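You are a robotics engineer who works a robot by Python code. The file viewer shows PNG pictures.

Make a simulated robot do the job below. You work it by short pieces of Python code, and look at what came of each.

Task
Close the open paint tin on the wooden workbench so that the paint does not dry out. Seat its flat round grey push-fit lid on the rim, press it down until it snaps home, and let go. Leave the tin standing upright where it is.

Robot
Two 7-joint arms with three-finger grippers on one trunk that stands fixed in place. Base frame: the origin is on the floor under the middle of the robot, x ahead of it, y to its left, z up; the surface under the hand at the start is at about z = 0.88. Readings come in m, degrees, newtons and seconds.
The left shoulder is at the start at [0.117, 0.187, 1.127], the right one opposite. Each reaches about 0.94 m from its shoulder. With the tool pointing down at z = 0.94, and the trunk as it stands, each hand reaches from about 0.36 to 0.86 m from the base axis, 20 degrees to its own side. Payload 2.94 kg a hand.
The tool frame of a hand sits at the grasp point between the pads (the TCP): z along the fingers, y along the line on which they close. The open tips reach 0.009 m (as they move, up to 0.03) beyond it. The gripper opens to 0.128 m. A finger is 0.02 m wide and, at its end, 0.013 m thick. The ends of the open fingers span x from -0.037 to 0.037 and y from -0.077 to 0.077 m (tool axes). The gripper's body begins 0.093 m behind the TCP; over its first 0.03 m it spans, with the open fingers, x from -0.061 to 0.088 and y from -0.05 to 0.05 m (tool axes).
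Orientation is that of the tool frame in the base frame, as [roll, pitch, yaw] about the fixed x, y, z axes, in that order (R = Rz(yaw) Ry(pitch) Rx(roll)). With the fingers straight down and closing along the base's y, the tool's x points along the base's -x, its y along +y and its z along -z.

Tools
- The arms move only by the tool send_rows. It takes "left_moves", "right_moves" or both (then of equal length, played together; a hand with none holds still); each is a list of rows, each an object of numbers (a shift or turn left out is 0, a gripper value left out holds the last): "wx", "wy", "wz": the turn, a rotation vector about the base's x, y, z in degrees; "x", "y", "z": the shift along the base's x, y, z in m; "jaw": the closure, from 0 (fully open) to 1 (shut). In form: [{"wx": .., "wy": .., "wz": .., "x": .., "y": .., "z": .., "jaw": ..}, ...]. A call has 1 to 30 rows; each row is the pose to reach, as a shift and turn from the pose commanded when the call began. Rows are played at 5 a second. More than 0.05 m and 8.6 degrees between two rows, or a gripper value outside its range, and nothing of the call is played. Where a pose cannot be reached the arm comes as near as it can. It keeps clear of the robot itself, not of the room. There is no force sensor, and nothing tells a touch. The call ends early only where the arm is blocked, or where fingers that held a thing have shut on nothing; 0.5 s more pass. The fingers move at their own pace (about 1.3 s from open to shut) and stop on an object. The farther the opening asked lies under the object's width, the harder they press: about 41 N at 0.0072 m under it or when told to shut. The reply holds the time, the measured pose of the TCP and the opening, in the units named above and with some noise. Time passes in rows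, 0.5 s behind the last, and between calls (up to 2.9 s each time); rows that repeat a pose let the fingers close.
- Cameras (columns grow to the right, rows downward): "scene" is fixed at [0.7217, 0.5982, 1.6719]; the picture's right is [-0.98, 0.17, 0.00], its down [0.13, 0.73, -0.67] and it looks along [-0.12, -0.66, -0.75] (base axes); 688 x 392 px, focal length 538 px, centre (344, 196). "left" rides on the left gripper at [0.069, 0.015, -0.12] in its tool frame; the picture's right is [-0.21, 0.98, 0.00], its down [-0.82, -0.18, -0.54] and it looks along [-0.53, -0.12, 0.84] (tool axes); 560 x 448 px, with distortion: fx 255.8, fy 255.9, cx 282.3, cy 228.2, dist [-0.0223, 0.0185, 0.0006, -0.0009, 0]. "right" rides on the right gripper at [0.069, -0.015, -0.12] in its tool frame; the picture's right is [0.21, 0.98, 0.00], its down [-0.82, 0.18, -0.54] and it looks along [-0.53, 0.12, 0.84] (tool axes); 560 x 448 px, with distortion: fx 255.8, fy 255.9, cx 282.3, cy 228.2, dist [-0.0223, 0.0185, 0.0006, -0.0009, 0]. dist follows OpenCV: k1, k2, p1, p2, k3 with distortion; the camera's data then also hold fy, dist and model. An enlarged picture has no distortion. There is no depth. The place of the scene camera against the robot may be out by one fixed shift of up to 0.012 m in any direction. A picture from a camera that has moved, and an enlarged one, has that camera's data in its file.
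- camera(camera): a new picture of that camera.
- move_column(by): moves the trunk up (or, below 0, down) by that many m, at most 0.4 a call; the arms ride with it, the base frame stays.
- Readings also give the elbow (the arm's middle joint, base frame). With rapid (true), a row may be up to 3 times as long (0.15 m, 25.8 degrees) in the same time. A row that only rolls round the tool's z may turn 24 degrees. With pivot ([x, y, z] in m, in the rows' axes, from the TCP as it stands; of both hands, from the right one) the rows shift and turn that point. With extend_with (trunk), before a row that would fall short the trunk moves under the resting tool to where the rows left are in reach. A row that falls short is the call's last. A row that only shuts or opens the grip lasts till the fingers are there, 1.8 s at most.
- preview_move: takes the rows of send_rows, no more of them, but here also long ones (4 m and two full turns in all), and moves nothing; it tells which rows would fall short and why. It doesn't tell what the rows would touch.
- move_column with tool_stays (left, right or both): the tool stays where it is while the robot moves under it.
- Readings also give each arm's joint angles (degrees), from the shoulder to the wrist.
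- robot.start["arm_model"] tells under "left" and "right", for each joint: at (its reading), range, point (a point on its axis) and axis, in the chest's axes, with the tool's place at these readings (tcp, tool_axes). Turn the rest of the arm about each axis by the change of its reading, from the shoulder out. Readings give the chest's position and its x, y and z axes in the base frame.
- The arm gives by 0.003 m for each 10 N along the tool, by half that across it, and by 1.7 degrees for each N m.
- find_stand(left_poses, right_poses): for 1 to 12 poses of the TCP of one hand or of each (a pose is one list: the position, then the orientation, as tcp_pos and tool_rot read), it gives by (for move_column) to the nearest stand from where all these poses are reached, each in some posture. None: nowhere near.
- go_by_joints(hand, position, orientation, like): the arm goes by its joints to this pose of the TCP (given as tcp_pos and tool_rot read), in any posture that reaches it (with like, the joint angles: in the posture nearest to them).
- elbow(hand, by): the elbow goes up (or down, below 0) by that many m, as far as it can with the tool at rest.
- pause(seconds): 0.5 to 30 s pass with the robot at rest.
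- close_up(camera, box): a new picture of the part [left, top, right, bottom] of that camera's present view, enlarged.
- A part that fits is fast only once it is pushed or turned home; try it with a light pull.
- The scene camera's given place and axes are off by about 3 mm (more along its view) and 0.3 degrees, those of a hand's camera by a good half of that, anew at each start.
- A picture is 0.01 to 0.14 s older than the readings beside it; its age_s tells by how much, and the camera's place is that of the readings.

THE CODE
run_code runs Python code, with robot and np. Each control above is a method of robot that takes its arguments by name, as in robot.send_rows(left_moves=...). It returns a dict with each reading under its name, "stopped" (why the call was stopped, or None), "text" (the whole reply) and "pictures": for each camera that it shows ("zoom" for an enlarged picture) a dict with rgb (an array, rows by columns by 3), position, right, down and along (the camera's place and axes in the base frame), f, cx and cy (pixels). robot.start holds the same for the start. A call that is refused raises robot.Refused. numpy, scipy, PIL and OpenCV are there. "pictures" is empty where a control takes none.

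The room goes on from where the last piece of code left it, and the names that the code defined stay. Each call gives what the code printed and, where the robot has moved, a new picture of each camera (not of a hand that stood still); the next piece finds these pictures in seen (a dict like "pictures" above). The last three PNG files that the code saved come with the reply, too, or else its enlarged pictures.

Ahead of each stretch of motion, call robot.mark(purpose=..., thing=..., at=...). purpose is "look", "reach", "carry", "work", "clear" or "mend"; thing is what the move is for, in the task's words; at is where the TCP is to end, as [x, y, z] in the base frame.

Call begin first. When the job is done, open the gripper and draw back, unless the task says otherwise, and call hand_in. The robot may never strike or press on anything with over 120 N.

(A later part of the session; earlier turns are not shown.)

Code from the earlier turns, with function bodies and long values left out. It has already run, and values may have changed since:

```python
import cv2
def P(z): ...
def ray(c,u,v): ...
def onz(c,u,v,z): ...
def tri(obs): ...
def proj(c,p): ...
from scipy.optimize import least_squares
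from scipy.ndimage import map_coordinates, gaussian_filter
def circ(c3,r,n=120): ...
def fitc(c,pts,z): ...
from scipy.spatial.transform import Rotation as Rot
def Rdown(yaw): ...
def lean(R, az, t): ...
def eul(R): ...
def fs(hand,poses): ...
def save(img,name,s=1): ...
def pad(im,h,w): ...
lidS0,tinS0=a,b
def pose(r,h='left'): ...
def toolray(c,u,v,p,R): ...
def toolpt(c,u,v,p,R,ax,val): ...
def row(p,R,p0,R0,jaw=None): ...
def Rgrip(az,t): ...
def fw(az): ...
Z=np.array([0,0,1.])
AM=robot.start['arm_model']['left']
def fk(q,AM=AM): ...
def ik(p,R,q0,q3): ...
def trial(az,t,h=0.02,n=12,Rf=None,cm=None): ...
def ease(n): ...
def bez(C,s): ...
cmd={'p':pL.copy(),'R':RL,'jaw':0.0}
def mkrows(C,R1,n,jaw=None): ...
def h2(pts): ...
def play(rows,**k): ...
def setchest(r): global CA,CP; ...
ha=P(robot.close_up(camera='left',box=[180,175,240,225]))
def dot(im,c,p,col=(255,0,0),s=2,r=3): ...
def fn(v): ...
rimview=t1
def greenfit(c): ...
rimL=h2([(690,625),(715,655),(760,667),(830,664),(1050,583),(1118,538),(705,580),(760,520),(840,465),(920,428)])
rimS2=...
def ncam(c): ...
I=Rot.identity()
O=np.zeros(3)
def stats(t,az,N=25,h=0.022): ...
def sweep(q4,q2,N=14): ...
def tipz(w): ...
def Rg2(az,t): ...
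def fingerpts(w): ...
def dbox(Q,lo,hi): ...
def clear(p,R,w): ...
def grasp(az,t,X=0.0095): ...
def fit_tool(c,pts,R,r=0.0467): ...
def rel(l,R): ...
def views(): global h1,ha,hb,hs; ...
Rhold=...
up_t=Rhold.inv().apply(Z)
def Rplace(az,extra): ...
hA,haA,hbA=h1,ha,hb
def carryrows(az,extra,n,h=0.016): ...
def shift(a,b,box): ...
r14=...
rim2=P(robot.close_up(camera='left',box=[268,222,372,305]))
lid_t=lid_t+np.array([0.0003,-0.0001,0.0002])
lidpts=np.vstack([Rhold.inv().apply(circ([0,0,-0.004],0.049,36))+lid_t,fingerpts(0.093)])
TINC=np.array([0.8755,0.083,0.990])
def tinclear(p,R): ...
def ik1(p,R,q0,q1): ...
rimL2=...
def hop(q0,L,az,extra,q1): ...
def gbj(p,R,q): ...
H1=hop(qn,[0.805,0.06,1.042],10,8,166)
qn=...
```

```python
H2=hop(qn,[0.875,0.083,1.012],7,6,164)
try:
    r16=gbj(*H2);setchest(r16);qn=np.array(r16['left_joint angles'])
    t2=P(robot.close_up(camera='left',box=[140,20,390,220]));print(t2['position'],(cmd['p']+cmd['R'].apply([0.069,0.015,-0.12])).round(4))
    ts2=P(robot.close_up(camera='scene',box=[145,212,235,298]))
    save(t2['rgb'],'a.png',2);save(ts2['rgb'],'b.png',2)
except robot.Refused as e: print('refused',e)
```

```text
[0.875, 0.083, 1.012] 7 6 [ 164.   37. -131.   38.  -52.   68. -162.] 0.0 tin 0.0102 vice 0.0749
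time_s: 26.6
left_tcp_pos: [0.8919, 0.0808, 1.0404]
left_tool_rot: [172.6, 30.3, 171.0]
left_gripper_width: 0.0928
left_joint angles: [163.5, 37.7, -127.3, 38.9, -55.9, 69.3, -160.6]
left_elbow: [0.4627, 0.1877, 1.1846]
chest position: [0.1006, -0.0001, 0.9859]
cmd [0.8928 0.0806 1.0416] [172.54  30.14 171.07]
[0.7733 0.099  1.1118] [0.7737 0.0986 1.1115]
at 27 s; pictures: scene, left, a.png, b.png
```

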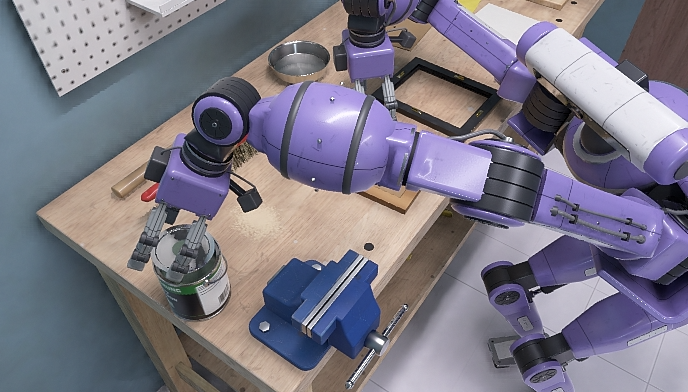

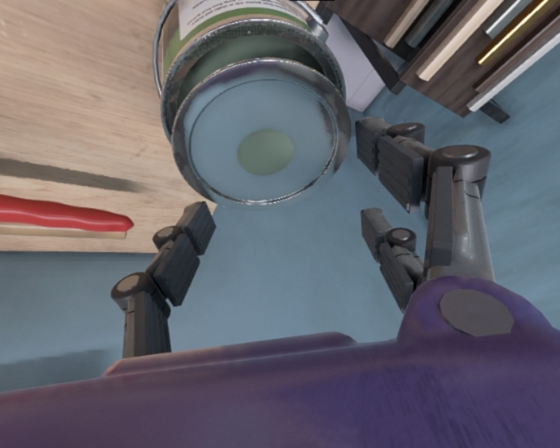

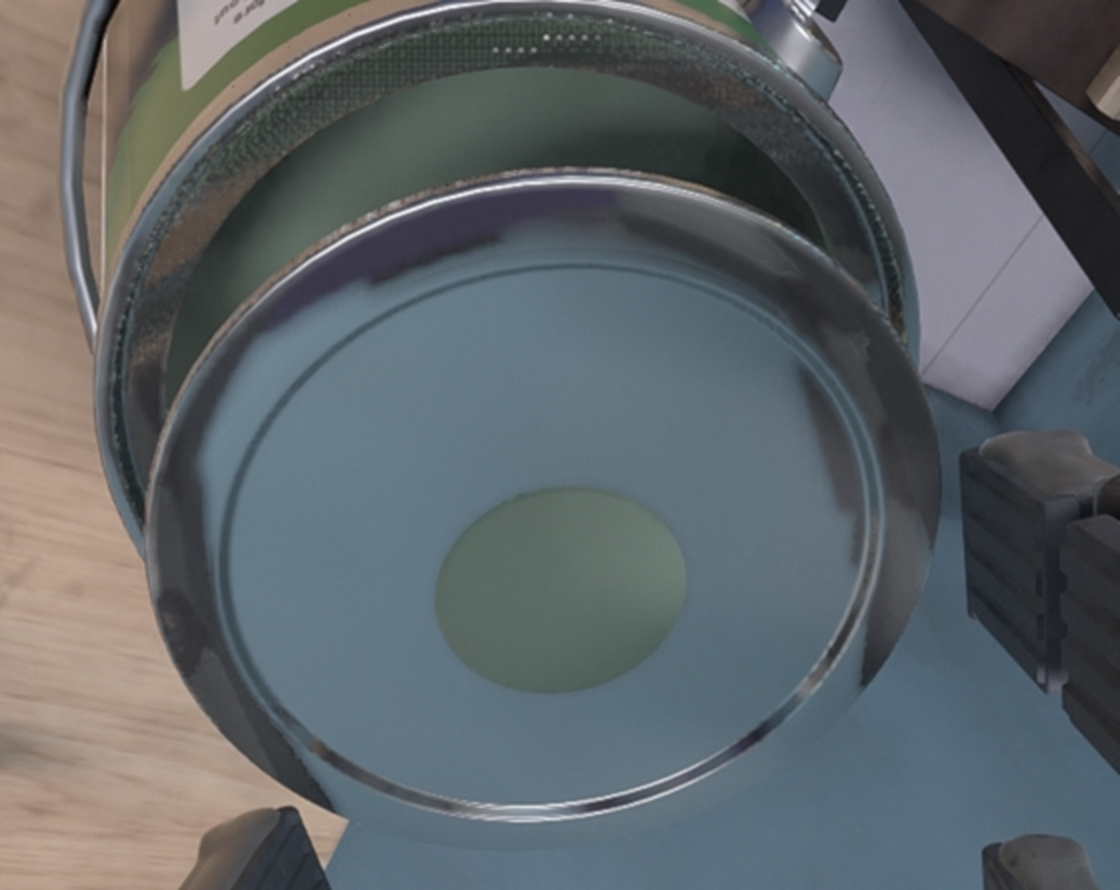

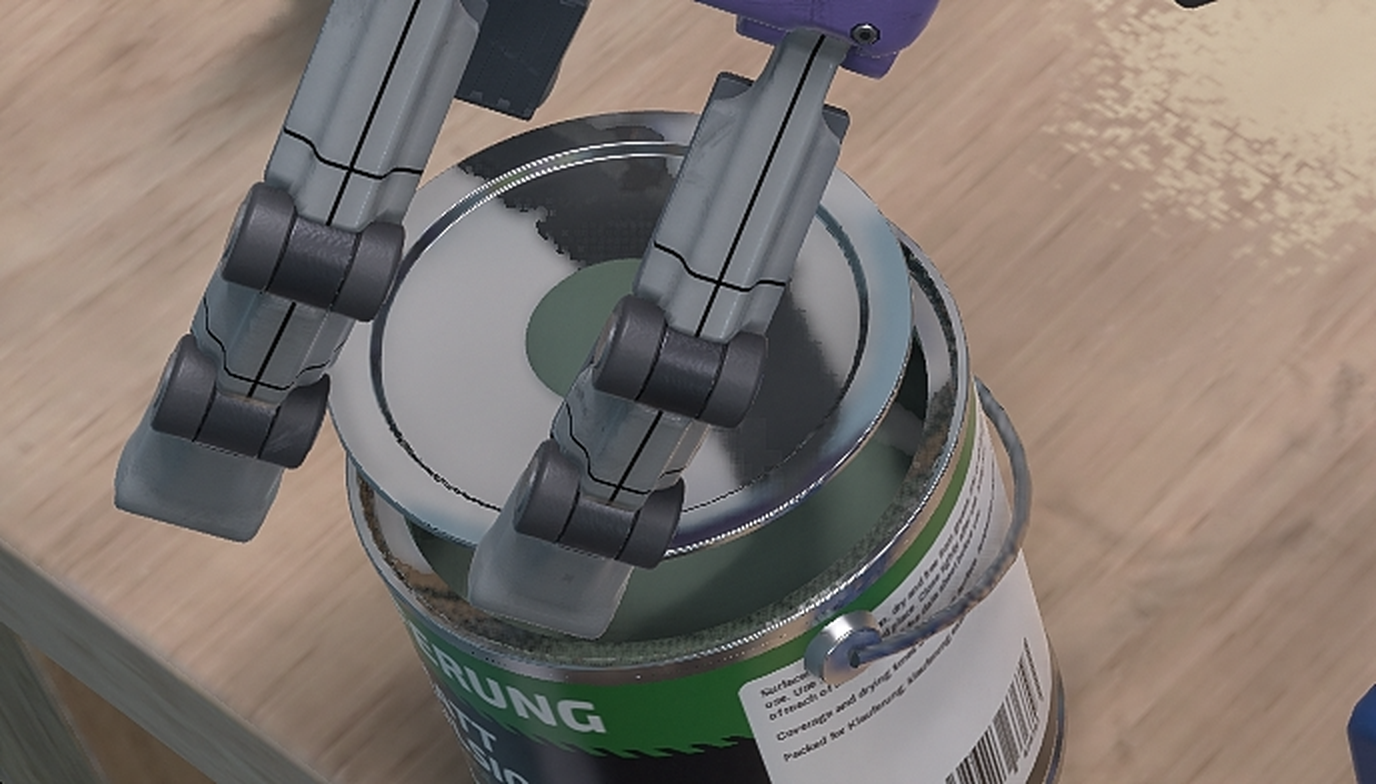

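```python
def fit_plane(c,pts,nrm,z):
    O_=np.array(c['position']);D=np.array([ray(c,u,v)[1] for u,v in pts])
    def f(x):
        C=np.array([x[0],x[1],z]);Q=O_+D*(((C-O_)@nrm)/(D@nrm))[:,None];return np.linalg.norm(Q-C,axis=1)-x[2]
    s=least_squares(f,[0.875,0.083,0.045]);return s.x.round(4),np.abs(s.fun).max().round(4)
nrm=cmd['R'].apply(up_t);print(nrm)
rimL3=h2([(140,548),(105,470),(94,390),(108,275),(165,178),(260,88),(370,25),(690,17),(780,62),(850,135),(900,230),(920,330)])
lidL3=h2([(941,470),(922,590),(867,688),(335,810),(240,752),(175,665),(147,540),(187,392),(287,281),(577,177),(747,208),(887,314)])
rimS3=h2([(346,470),(375,565),(440,625),(560,664),(700,658),(800,615),(900,528),(955,440),(970,350),(945,275)])
lidS3=h2([(460,164),(540,127),(650,110),(850,178),(895,240),(914,320),(890,405),(810,492),(700,548),(440,530),(370,476),(334,410)])
TL=fitc(t2,rimL3,0.9895);TS=fitc(tinS0,rimS2,0.9895);print(TL,TS,fitc(ts2,rimS3,0.9895))
for z in (1.008,1.010,1.012,1.014):
    a=fit_plane(t2,lidL3,nrm,z);b=fit_plane(ts2,lidS3,nrm,z);print(z,a,b,'rel',(a[0]-TL[0])[:2].round(4),(b[0]-TS[0])[:2].round(4))
```

```text
[-0.10451254  0.00182427  0.9945219 ]
(array([0.8731, 0.0839, 0.0513]), np.float64(0.0005)) (array([0.8765, 0.0791, 0.0514]), np.float64(0.0009)) (array([0.8763, 0.0787, 0.0518]), np.float64(0.0008))
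1.008 (array([0.8786, 0.0828, 0.0485]), np.float64(0.0006)) (array([0.8783, 0.0758, 0.0471]), np.float64(0.0005)) rel [ 0.0055 -0.0011] [ 0.0018 -0.0033]
1.01 (array([0.8766, 0.0831, 0.0476]), np.float64(0.0006)) (array([0.8778, 0.0773, 0.047 ]), np.float64(0.0005)) rel [ 0.0035 -0.0008] [ 0.0013 -0.0018]
1.012 (array([0.8745, 0.0834, 0.0466]), np.float64(0.0005)) (array([0.8774, 0.0789, 0.0468]), np.float64(0.0005)) rel [ 0.0014 -0.0005] [ 0.0009 -0.0002]
1.014 (array([0.8725, 0.0837, 0.0457]), np.float64(0.0005)) (array([0.8769, 0.0805, 0.0467]), np.float64(0.0005)) rel [-0.0006 -0.0002] [0.0004 0.0014]
at 27 s; pictures: none, as the robot has not moved
```

```python
H3=hop(qn,[0.874,0.0834,0.9935],7,3.5,163)
try:
    r17=gbj(*H3);setchest(r17);qn=np.array(r17['left_joint angles'])
    t2=P(robot.close_up(camera='left',box=[140,20,390,220]));print(t2['position'],(cmd['p']+cmd['R'].apply([0.069,0.015,-0.12])).round(4))
    ts2=P(robot.close_up(camera='scene',box=[148,226,228,292]))
    save(t2['rgb'],'a.png',2);save(ts2['rgb'],'b.png',2)
except robot.Refused as e: print('refused',e)
```

```text
[0.874, 0.0834, 0.9935] 7 3.5 [ 163.   35. -134.   36.  -48.   69. -163.] 0.0 tin -0.0035 vice 0.0986
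refused it found no way there; nothing moved
at 27 s; pictures: scene
```

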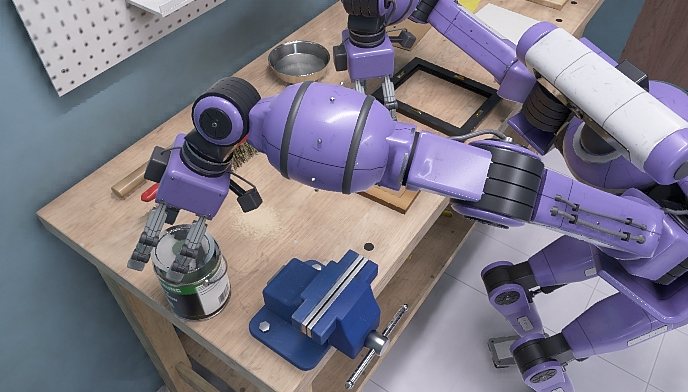

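```python
r=robot.elbow(hand='left',by=0.01);print(r['time_s'],r['left_tcp_pos'],r['left_joint angles'],r['left_gripper_width'],r['stopped'])
c=robot.camera(camera='left')['pictures']['left'];print(c['position'],t2['position'])
if r['left_gripper_width']>0.0922 and not r['stopped'] and np.linalg.norm(c['position']-t2['position'])<0.0015:
    rows=mkrows([H3[0]],H3[1],4)
    pv=robot.preview_move(left_moves=rows)['text'];print(pv)
    if pv.startswith('every'):
        r17=play(rows);setchest(r17);qn=np.array(r17['left_joint angles'])
t2=P(robot.close_up(camera='left',box=[140,20,390,220]));print(t2['position'],(cmd['p']+cmd['R'].apply([0.069,0.015,-0.12])).round(4))
ts2=P(robot.close_up(camera='scene',box=[148,226,228,292]))
save(t2['rgb'],'a.png',2);save(ts2['rgb'],'b.png',2)
```

```text
27.3 [0.8919, 0.0812, 1.0401] [165.1, 36.2, -134.5, 38.8, -48.8, 67.4, -162.2] 0.0928 None
[0.7733 0.0993 1.1116] [0.7733 0.099  1.1118]
every row is in reach
time_s: 29.0
left_tcp_pos: [0.8928, 0.082, 1.0244]
left_tool_rot: [173.0, 27.7, 171.0]
left_gripper_width: 0.0918
left_joint angles: [162.5, 35.4, -132.5, 35.9, -49.2, 69.7, -163.5]
left_elbow: [0.4664, 0.1756, 1.179]
left joints allow a turn about the tool's z of: [10.0, -340.0]
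chest position: [0.1012, -0.0001, 0.9843]
stopped in row 4 (left hand): the held thing left the tool; the commanded pose is now the measured one
cmd [0.8928 0.082  1.0244] [173.   27.7 171. ]
[0.7778 0.1001 1.0994] [0.777  0.1006 1.0994]
at 29 s; pictures: scene, left, a.png, b.png
```

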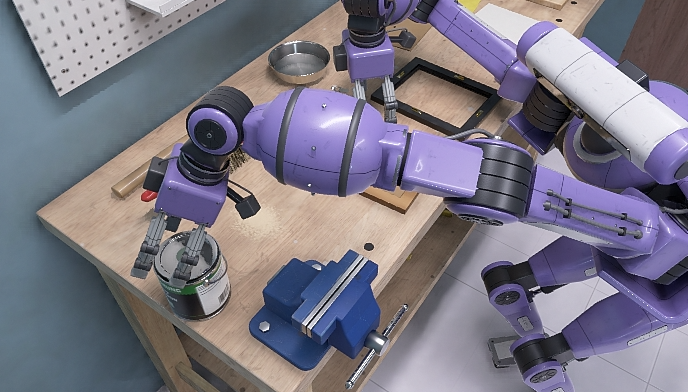

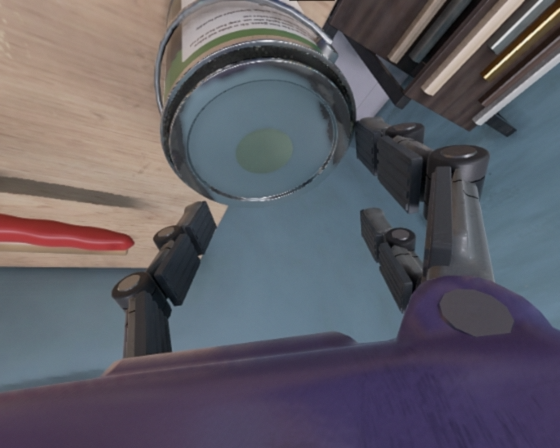

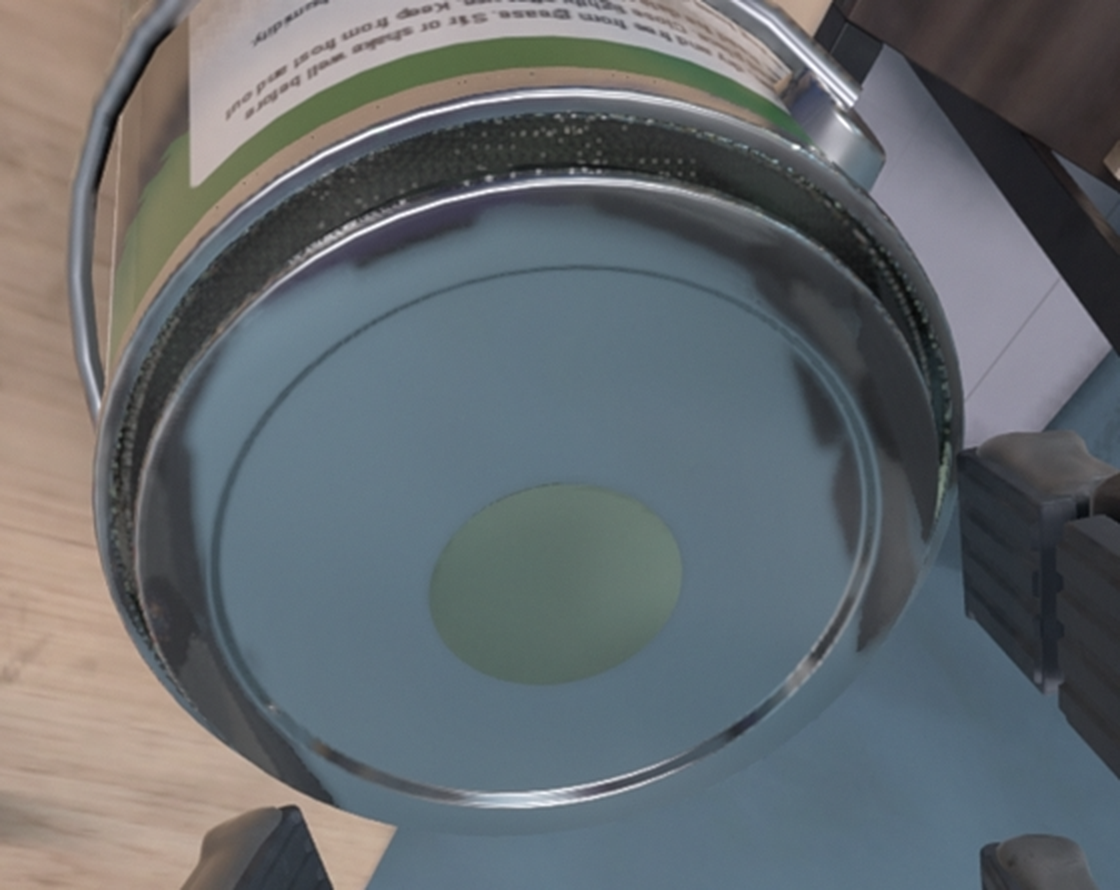

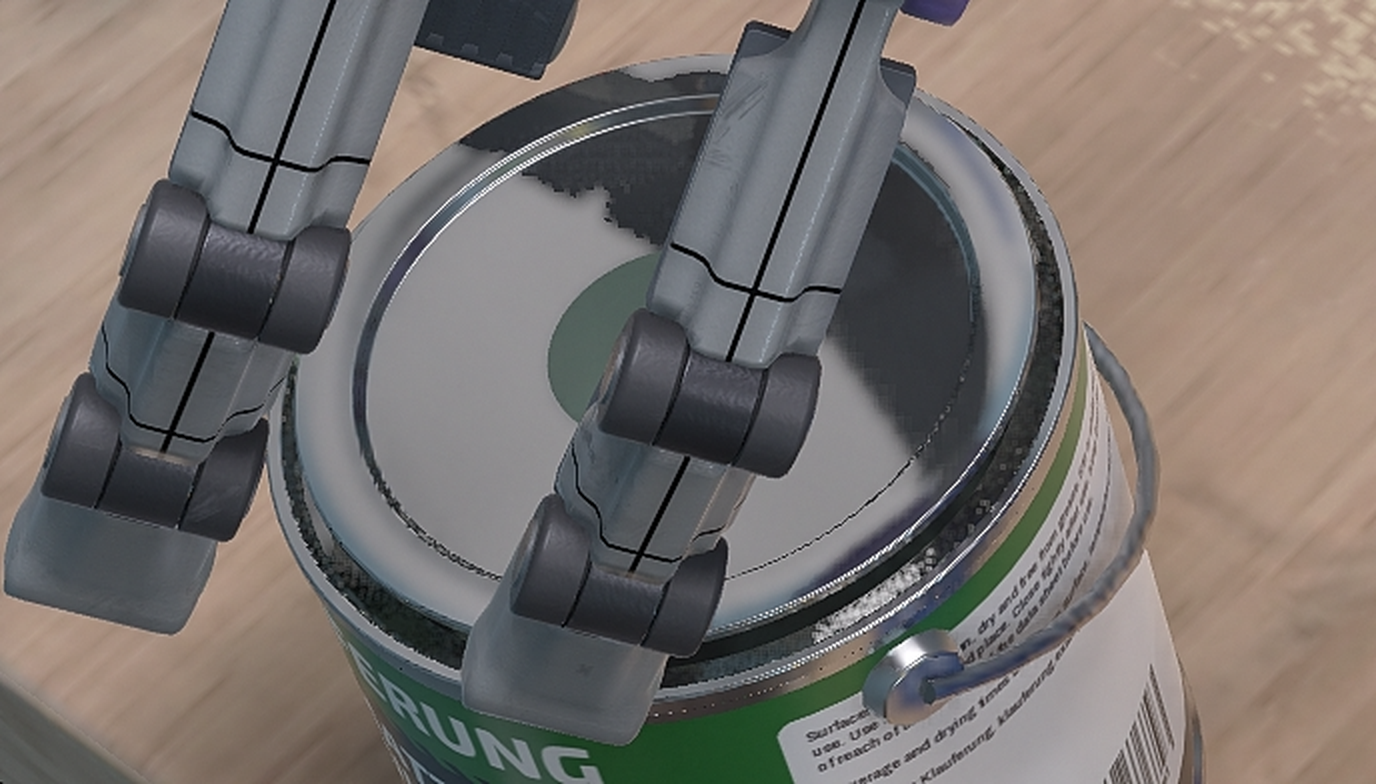

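```python
rimL4=h2([(165,685),(118,605),(93,490),(110,380),(170,275),(270,185),(400,118),(570,90),(720,110),(830,160),(910,245),(955,345),(964,430),(945,535)])
lidL4=h2([(938,455),(922,560),(862,660),(750,765),(640,815),(510,836),(395,824),(333,804),(240,752),(165,665),(136,535),(180,392),(280,281),(577,179),(747,208),(887,314)])
lidS4=h2([(358,222),(460,139),(600,75),(720,55),(915,92),(1000,170),(1035,280),(1005,400),(920,515),(820,590),(710,636),(460,630),(370,578),(310,495),(295,410)])
TL=fitc(t2,rimL4,0.9895);print(TL)
for z in (0.990,0.992,0.994,0.996,0.998):
    a=fit_plane(t2,lidL4,Z,z);b=fit_plane(ts2,lidS4,Z,z);print(z,a,b,'rel',(a[0]-TL[0])[:2].round(4),(b[0]-TS[0])[:2].round(4))
print('tin moved px',shift(tinS0,ts2,(400,300,600,390)))
ts_seated=ts2
```

```text
(array([0.8744, 0.0847, 0.0516]), np.float64(0.0004))
0.99 (array([0.8786, 0.0833, 0.0491]), np.float64(0.001)) (array([0.8776, 0.0752, 0.0474]), np.float64(0.0008)) rel [ 0.0042 -0.0014] [ 0.0011 -0.0039]
0.992 (array([0.8768, 0.0837, 0.0482]), np.float64(0.001)) (array([0.8771, 0.0767, 0.0473]), np.float64(0.0008)) rel [ 0.0024 -0.001 ] [ 0.0006 -0.0024]
0.994 (array([0.875 , 0.084 , 0.0473]), np.float64(0.001)) (array([0.8766, 0.0782, 0.0471]), np.float64(0.0008)) rel [ 0.0006 -0.0007] [ 0.0001 -0.0009]
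0.996 (array([0.8731, 0.0843, 0.0464]), np.float64(0.0009)) (array([0.8762, 0.0798, 0.047 ]), np.float64(0.0008)) rel [-0.0013 -0.0004] [-0.0003  0.0007]
0.998 (array([0.8713, 0.0846, 0.0455]), np.float64(0.0009)) (array([0.8757, 0.0813, 0.0469]), np.float64(0.0008)) rel [-0.0031 -0.0001] [-0.0008  0.0022]
tin moved px [-0.04970545  0.17420001]
at 29 s; pictures: none, as the robot has not moved
```

```python
Rp=lean(Rdown(180-6),-6,34)
tipA=np.array([0.037,0.0065,0.030])
Cc=np.array([0.8742,0.0840,0.9946])
pc=Cc-Rp.apply(tipA)
ph=pc+[0,0,0.012]
rows=mkrows([cmd['p']+[-0.002,0,0.035],ph+[0,0,0.008],ph],Rp,8)
for i,rw in enumerate(rows):
    if i>=2: rw['jaw']=1.0
    R=Rot.from_rotvec(np.radians([rw['w'+a] for a in 'xyz']))*cmd['R'];p=cmd['p']+[rw[a] for a in 'xyz']
    print(i,[round(float((p+R.apply(fingerpts(w)))[:,2].min()-0.9946),4) for w in (0.092,0.05,0.0)])
pv=robot.preview_move(left_moves=rows)['text'];print(pv)
if pv.startswith('every'):
    robot.mark(purpose='reach',thing='lid',at=[float(x) for x in ph])
    r18=play(rows);setchest(r18);qn=np.array(r18['left_joint angles'])
    t3=P(robot.close_up(camera='left',box=[160,20,410,220]));print(t3['position'],(cmd['p']+cmd['R'].apply([0.069,0.015,-0.12])).round(4))
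    ts3=P(robot.close_up(camera='scene',box=[148,226,228,292]))
    save(t3['rgb'],'a.png',2);save(ts3['rgb'],'b.png',2)
```

```text
0 [0.0015, -0.0055, -0.0095]
1 [0.0103, 0.0036, -0.0001]
2 [0.0188, 0.0125, 0.0092]
3 [0.0237, 0.0179, 0.0151]
4 [0.0243, 0.0189, 0.0167]
5 [0.022, 0.0171, 0.0153]
6 [0.0192, 0.0145, 0.013]
7 [0.0179, 0.0134, 0.012]
every row is in reach
time_s: 31.1
left_tcp_pos: [0.8886, 0.0743, 1.0512]
left_tool_rot: [-179.8, 33.9, 174.4]
left_gripper_width: 0.0001
left_joint angles: [162.7, 45.0, -116.2, 47.9, -64.5, 65.7, -153.9]
left_elbow: [0.4544, 0.231, 1.1889]
left joints allow a turn about the tool's z of: [10.0, -330.0]
chest position: [0.1008, 0.0002, 0.9857]
cmd [0.8873 0.0761 1.0522] [180.  34. 174.]
[0.766  0.1031 1.1121] [0.7653 0.104  1.1131]
at 31 s; pictures: scene, left, a.png, b.png
```

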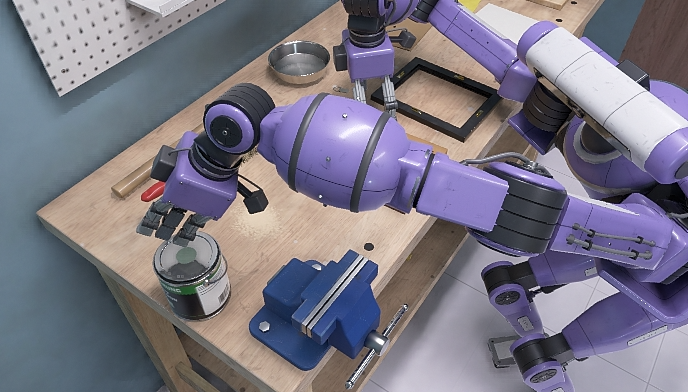

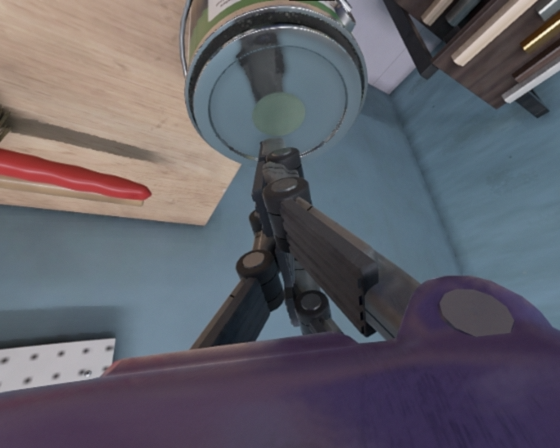

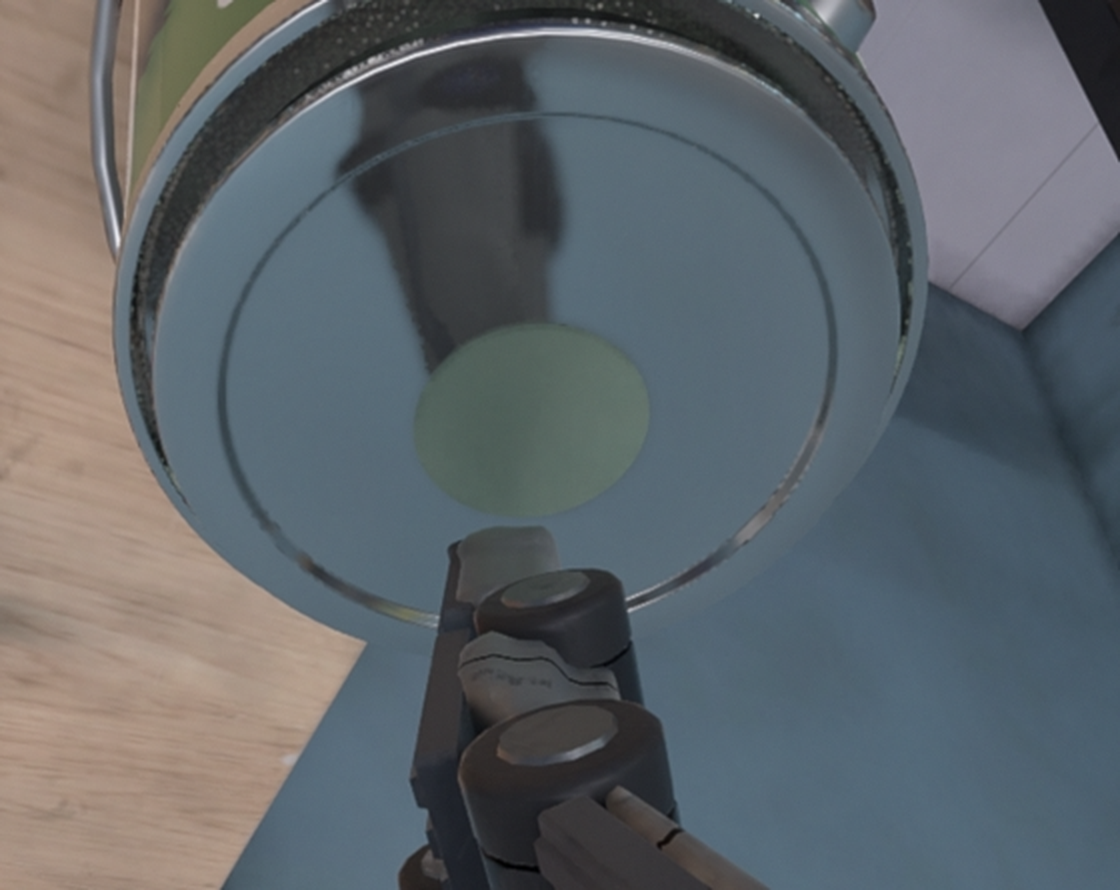

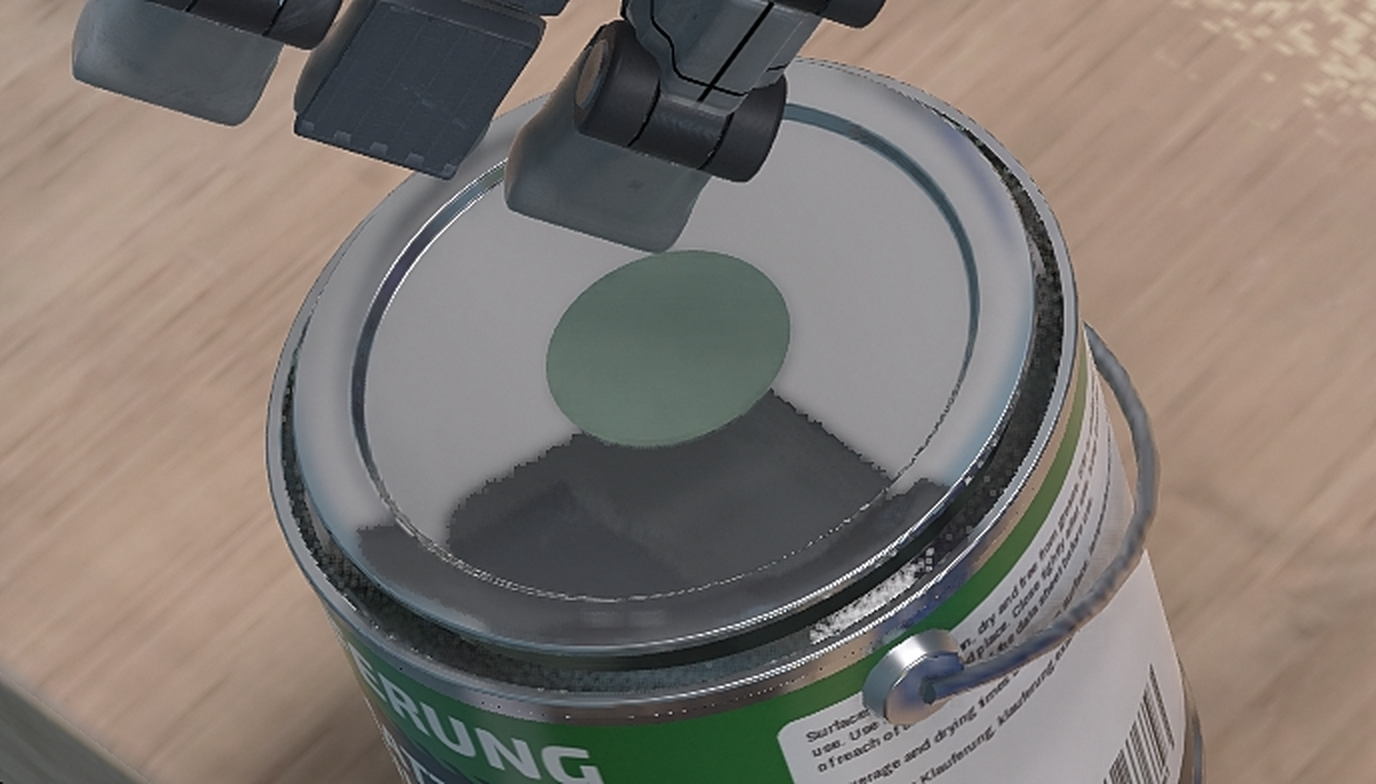

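```python
for uv in [(224,273),(240,264),(272,263)]:
    t=toolpt(ncam(t3),*uv,O,I,0,0.0363);print(t)
a,e=tri([(t3,273,264),(ts3,332,126)]);g,e2=tri([(t3,266,212),(ts3,334,173)]);print(a,e,g,e2,a-g)
for q3 in (-116,-125,-135,-142):
    q,c=ik(cmd['p'],Rp,qn,q3);q2,c=ik(cmd['p']+[0.004,0,-0.035],Rp,qn,q3);print(q.round(1),fk(q)[2][3].round(3),q2.round(1))
def gfit(c):
    im=np.array(c['rgb']).astype(float);m=(gaussian_filter(im[...,1]-im[...,2],1)>3)&(gaussian_filter(im[...,1]-im[...,0],1)>8)
    m[:100]=0;m[260:]=0;m[:,:240]=0;m[:,440:]=0
    n,lab,st,ce=cv2.connectedComponentsWithStats(m.astype(np.uint8));i=1+np.argmax(st[1:,4]);return ce[i].round(2),st[i]
print(gfit(ts3))
```

```text
[ 0.0363 -0.0049  0.0231]
[ 0.0363 -0.0011  0.0287]
[0.0363 0.0072 0.0221]
[0.870544   0.0838003  1.01564353] [0.0024, 0.0024] [0.87398575 0.08341086 0.99538545] [0.0028, 0.0028] [-0.00344175  0.00038945  0.02025807]
[ 162.8   45.3 -116.    48.3  -64.8   65.9 -154.1] [0.455 0.233 1.189] [ 160.7   46.6 -116.    52.5  -67.1   62.3 -151.2]
[ 165.8   43.6 -125.    48.2  -56.5   62.7 -156. ] [0.449 0.224 1.202] [ 164.    44.8 -125.    52.3  -58.9   58.9 -153.2]
[ 168.8   41.2 -135.    48.   -46.6   59.6 -158.9] [0.442 0.21  1.214] [ 167.2   42.2 -135.    52.2  -48.9   55.4 -156.3]
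[ 170.    38.9 -141.4   46.5  -39.    58.8 -161.9] [0.439 0.198 1.218] [ 169.2   40.  -142.    52.1  -41.2   53.2 -159. ]
(array([333.59, 174.03]), array([ 273,  125,  122,   98, 9091], dtype=int32))
at 31 s; pictures: none, as the robot has not moved
```

```python
d0=np.array([0.001,0.0045,-0.018]);dd=-Z+np.tan(np.radians(13))*fw(-6)
p_touch=cmd['p']+d0
robot.mark(purpose='work',thing='lid',at=[float(x) for x in p_touch+0.014*dd])
r=robot.elbow(hand='left',by=0.024);print(r['time_s'],r['left_tcp_pos'],r['left_joint angles'],r['stopped'])
rows=[dict(zip('xyz',map(float,d))) for d in (d0*[.6,.6,.45],d0*[1,1,.85],d0+0.002*dd,d0+0.006*dd,d0+0.010*dd,d0+0.014*dd)]
pv=robot.preview_move(left_moves=rows)['text'];print(pv)
def look():
    global t4,ts4
    t4=P(robot.close_up(camera='left',box=[160,20,410,220]));print(t4['position'],(cmd['p']+cmd['R'].apply([0.069,0.015,-0.12])).round(4))
    ts4=P(robot.close_up(camera='scene',box=[148,226,228,292]));print(gfit(ts4),'tin moved px',shift(tinS0,ts4,(400,330,600,390)))
    save(t4['rgb'],'a.png',2);save(ts4['rgb'],'b.png',2)
if pv.startswith('every'):
    r19=play(rows);look()
```

```text
32.5 [0.8883, 0.0742, 1.0517] [167.6, 41.8, -131.8, 47.8, -49.8, 60.5, -157.6] None
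every row is in reach
time_s: 34.3
left_tcp_pos: [0.8888, 0.0815, 1.034]
left_tool_rot: [-179.7, 34.1, 174.5]
left_gripper_width: 0.0001
left_joint angles: [165.8, 43.8, -128.5, 50.3, -54.3, 59.3, -155.6]
left_elbow: [0.4512, 0.2256, 1.2004]
left joints allow a turn about the tool's z of: [10.0, -330.0]
chest position: [0.0972, 0.001, 0.9861]
cmd [0.8916 0.0802 1.0202] [180.  34. 174.]
[0.7659 0.1092 1.0944] [0.7695 0.1082 1.0811]
(array([336.41, 192.  ]), array([ 275,  150,  120,   76, 5427], dtype=int32)) tin moved px [-0.0959723  -0.12531677]
at 35 s; pictures: scene, left, a.png, b.png
```

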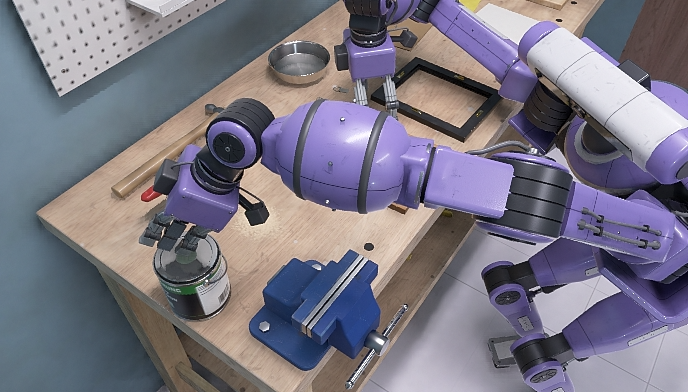

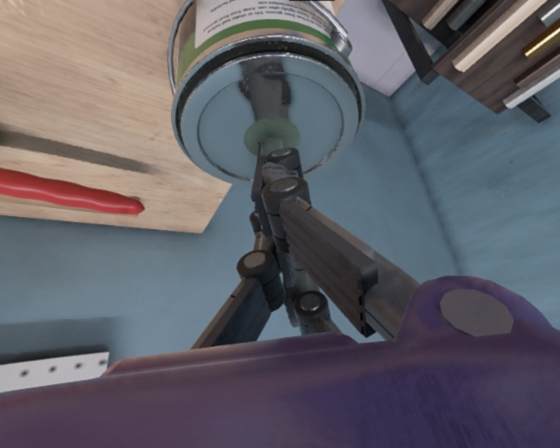

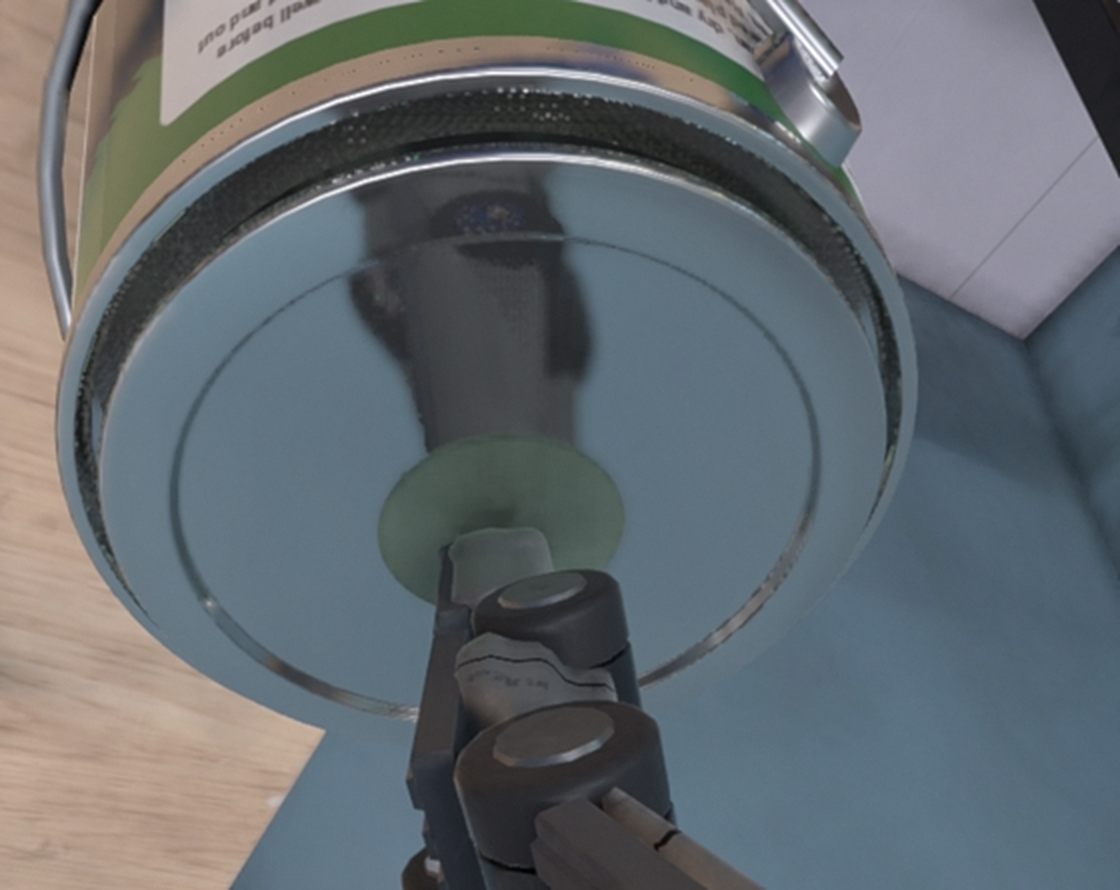

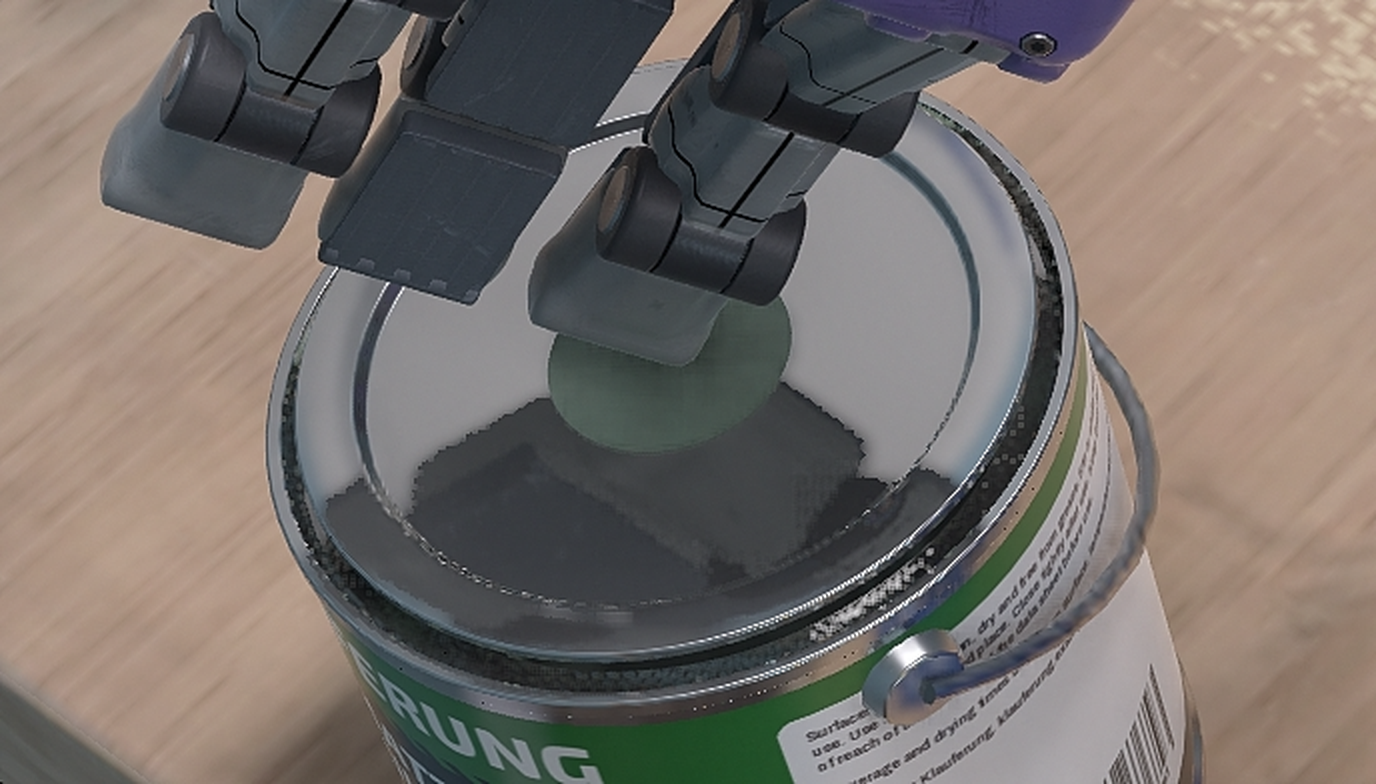

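```python
def axisfit(c,pts,ctr):
    def f(x):
        Q=np.array([onz(c,u,v,x[0]) for u,v in pts]);return np.hypot(*(Q[:,:2]-ctr).T)-x[1]
    s=least_squares(f,[0.99,0.045]);return s.x.round(4),np.abs(s.fun).max().round(4)
opn=h2([(332,440),(365,315),(470,208),(600,140),(750,114),(880,140),(980,210),(1025,330),(995,455),(900,570),(760,645),(620,672),(480,650),(375,570)])
print('opening edge z,r',axisfit(tinS0,opn,TS[0][:2]),'rim',axisfit(tinS0,rimS2,TS[0][:2]))
def gbottom(c):
    im=np.array(c['rgb']).astype(float);g=(im[...,1]-0.5*(im[...,0]+im[...,2]))[205:250,315:330].mean(1)
    th=(g[:5].mean()+g[-5:].mean())/2;i=np.where(g>th)[0].max();return 205+i+(g[i]-th)/(g[i]-g[i+1])
ppm=(proj(ts3,[0.8765,0.079,0.9936])-proj(ts3,[0.8765,0.079,0.9946]))[0];print(ppm,gbottom(ts3),gbottom(ts4),(gbottom(ts4)-gbottom(ts3))/ppm[1])
ts_55=ts4
save(np.vstack([np.array(x['rgb'])[260:380,200:520] for x in (tinS0,ts3,ts4)]),'a.png',3)
```

```text
opening edge z,r (array([0.9854, 0.0443]), np.float64(0.0007)) rim (array([0.9895, 0.0514]), np.float64(0.0009))
[0.84423243 2.25883318] 222.5265306122449 225.90153846153845 1.4941377160221019
at 35 s; pictures: a.png
```

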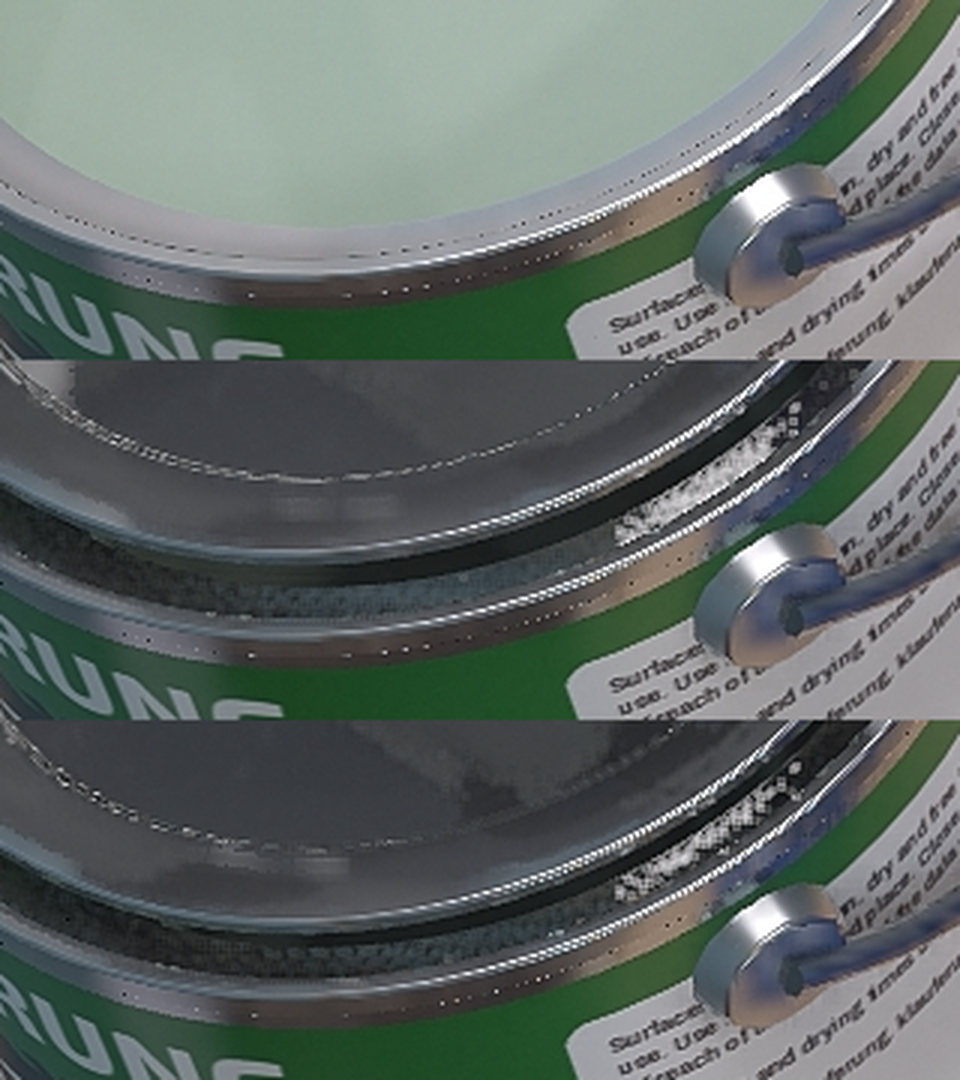

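```python
rows=[dict(zip('xyz',map(float,d*dd))) for d in (0.003,0.0055,0.0075)]
pv=robot.preview_move(left_moves=rows)['text'];print(pv)
if pv.startswith('every'):
    r20=play(rows);look();print('sunk mm',(gbottom(ts4)-gbottom(ts3))/ppm[1])
```

```text
every row is in reach
time_s: 37.7
left_tcp_pos: [0.8896, 0.0824, 1.0338]
left_tool_rot: [-179.6, 34.2, 174.6]
left_gripper_width: 0.0001
left_joint angles: [164.2, 44.7, -124.7, 50.2, -58.1, 60.4, -154.6]
left_elbow: [0.4547, 0.2281, 1.1947]
left joints allow a turn about the tool's z of: [20.0, -330.0]
chest position: [0.096, 0.0005, 0.9868]
cmd [0.8933 0.0801 1.0127] [180.  34. 174.]
[0.7663 0.1099 1.0938] [0.7712 0.108  1.0736]
(array([335.41, 193.51]), array([ 275,  153,  119,   73, 5102], dtype=int32)) tin moved px [-0.23066533 -0.29863912]
sunk mm 1.4855728158413672
at 38 s; pictures: scene, a.png, b.png
```

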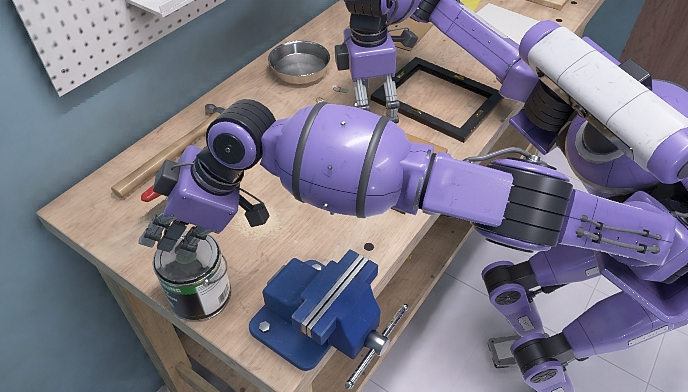

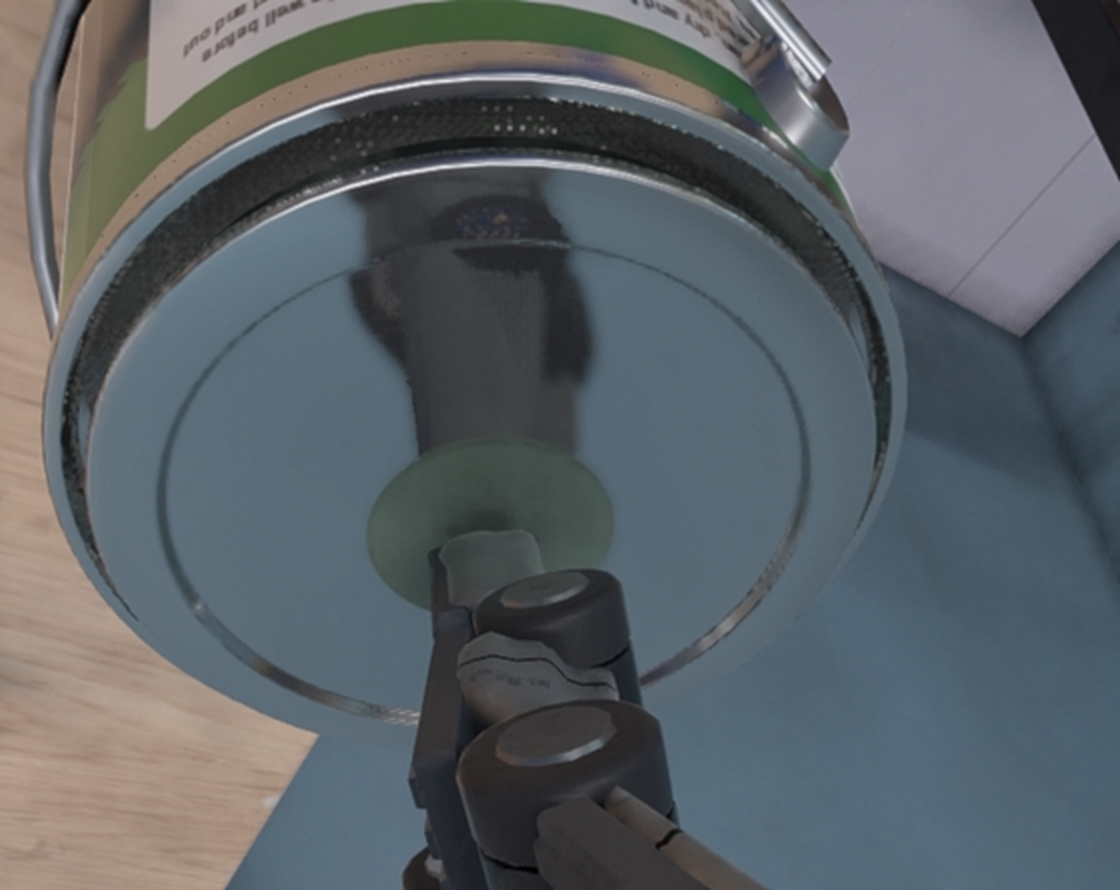

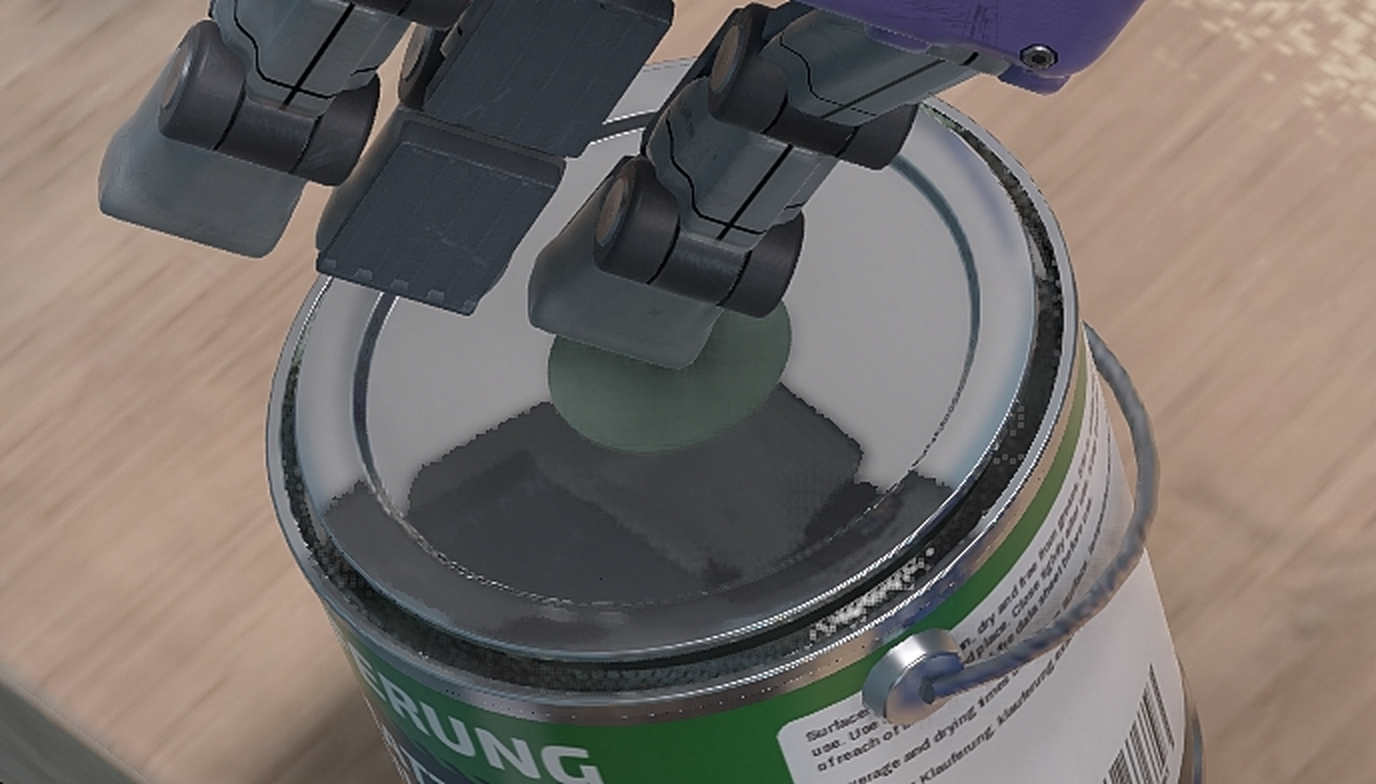

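```python
pu=p_touch+[-0.012,0,0.03]
rows=mkrows([p_touch+[0,0,0.005],pu],Rp,5)
pv=robot.preview_move(left_moves=rows)['text'];print(pv)
robot.mark(purpose='clear',thing='lid',at=[float(x) for x in pu])
r21=play(rows);look();print('sunk mm',(gbottom(ts4)-gbottom(ts3))/ppm[1],gfit(ts3))
```

```text
every row is in reach
time_s: 41.6
left_tcp_pos: [0.8771, 0.0783, 1.0637]
left_tool_rot: [-179.9, 34.1, 174.2]
left_gripper_width: 0.0001
left_joint angles: [161.9, 47.9, -109.0, 51.2, -71.4, 69.1, -151.5]
left_elbow: [0.4553, 0.248, 1.1866]
left joints allow a turn about the tool's z of: [20.0, -330.0]
chest position: [0.1003, -0.0003, 0.9853]
cmd [0.8763 0.0806 1.0642] [180.  34. 174.]
[0.7553 0.1072 1.1249] [0.7543 0.1085 1.1251]
(array([334.04, 176.38]), array([ 274,  128,  121,   98, 9078], dtype=int32)) tin moved px [-0.27552733 -0.3880983 ]
sunk mm 1.1400613999917975 (array([333.59, 174.03]), array([ 273,  125,  122,   98, 9091], dtype=int32))
at 42 s; pictures: scene, left, a.png, b.png
```

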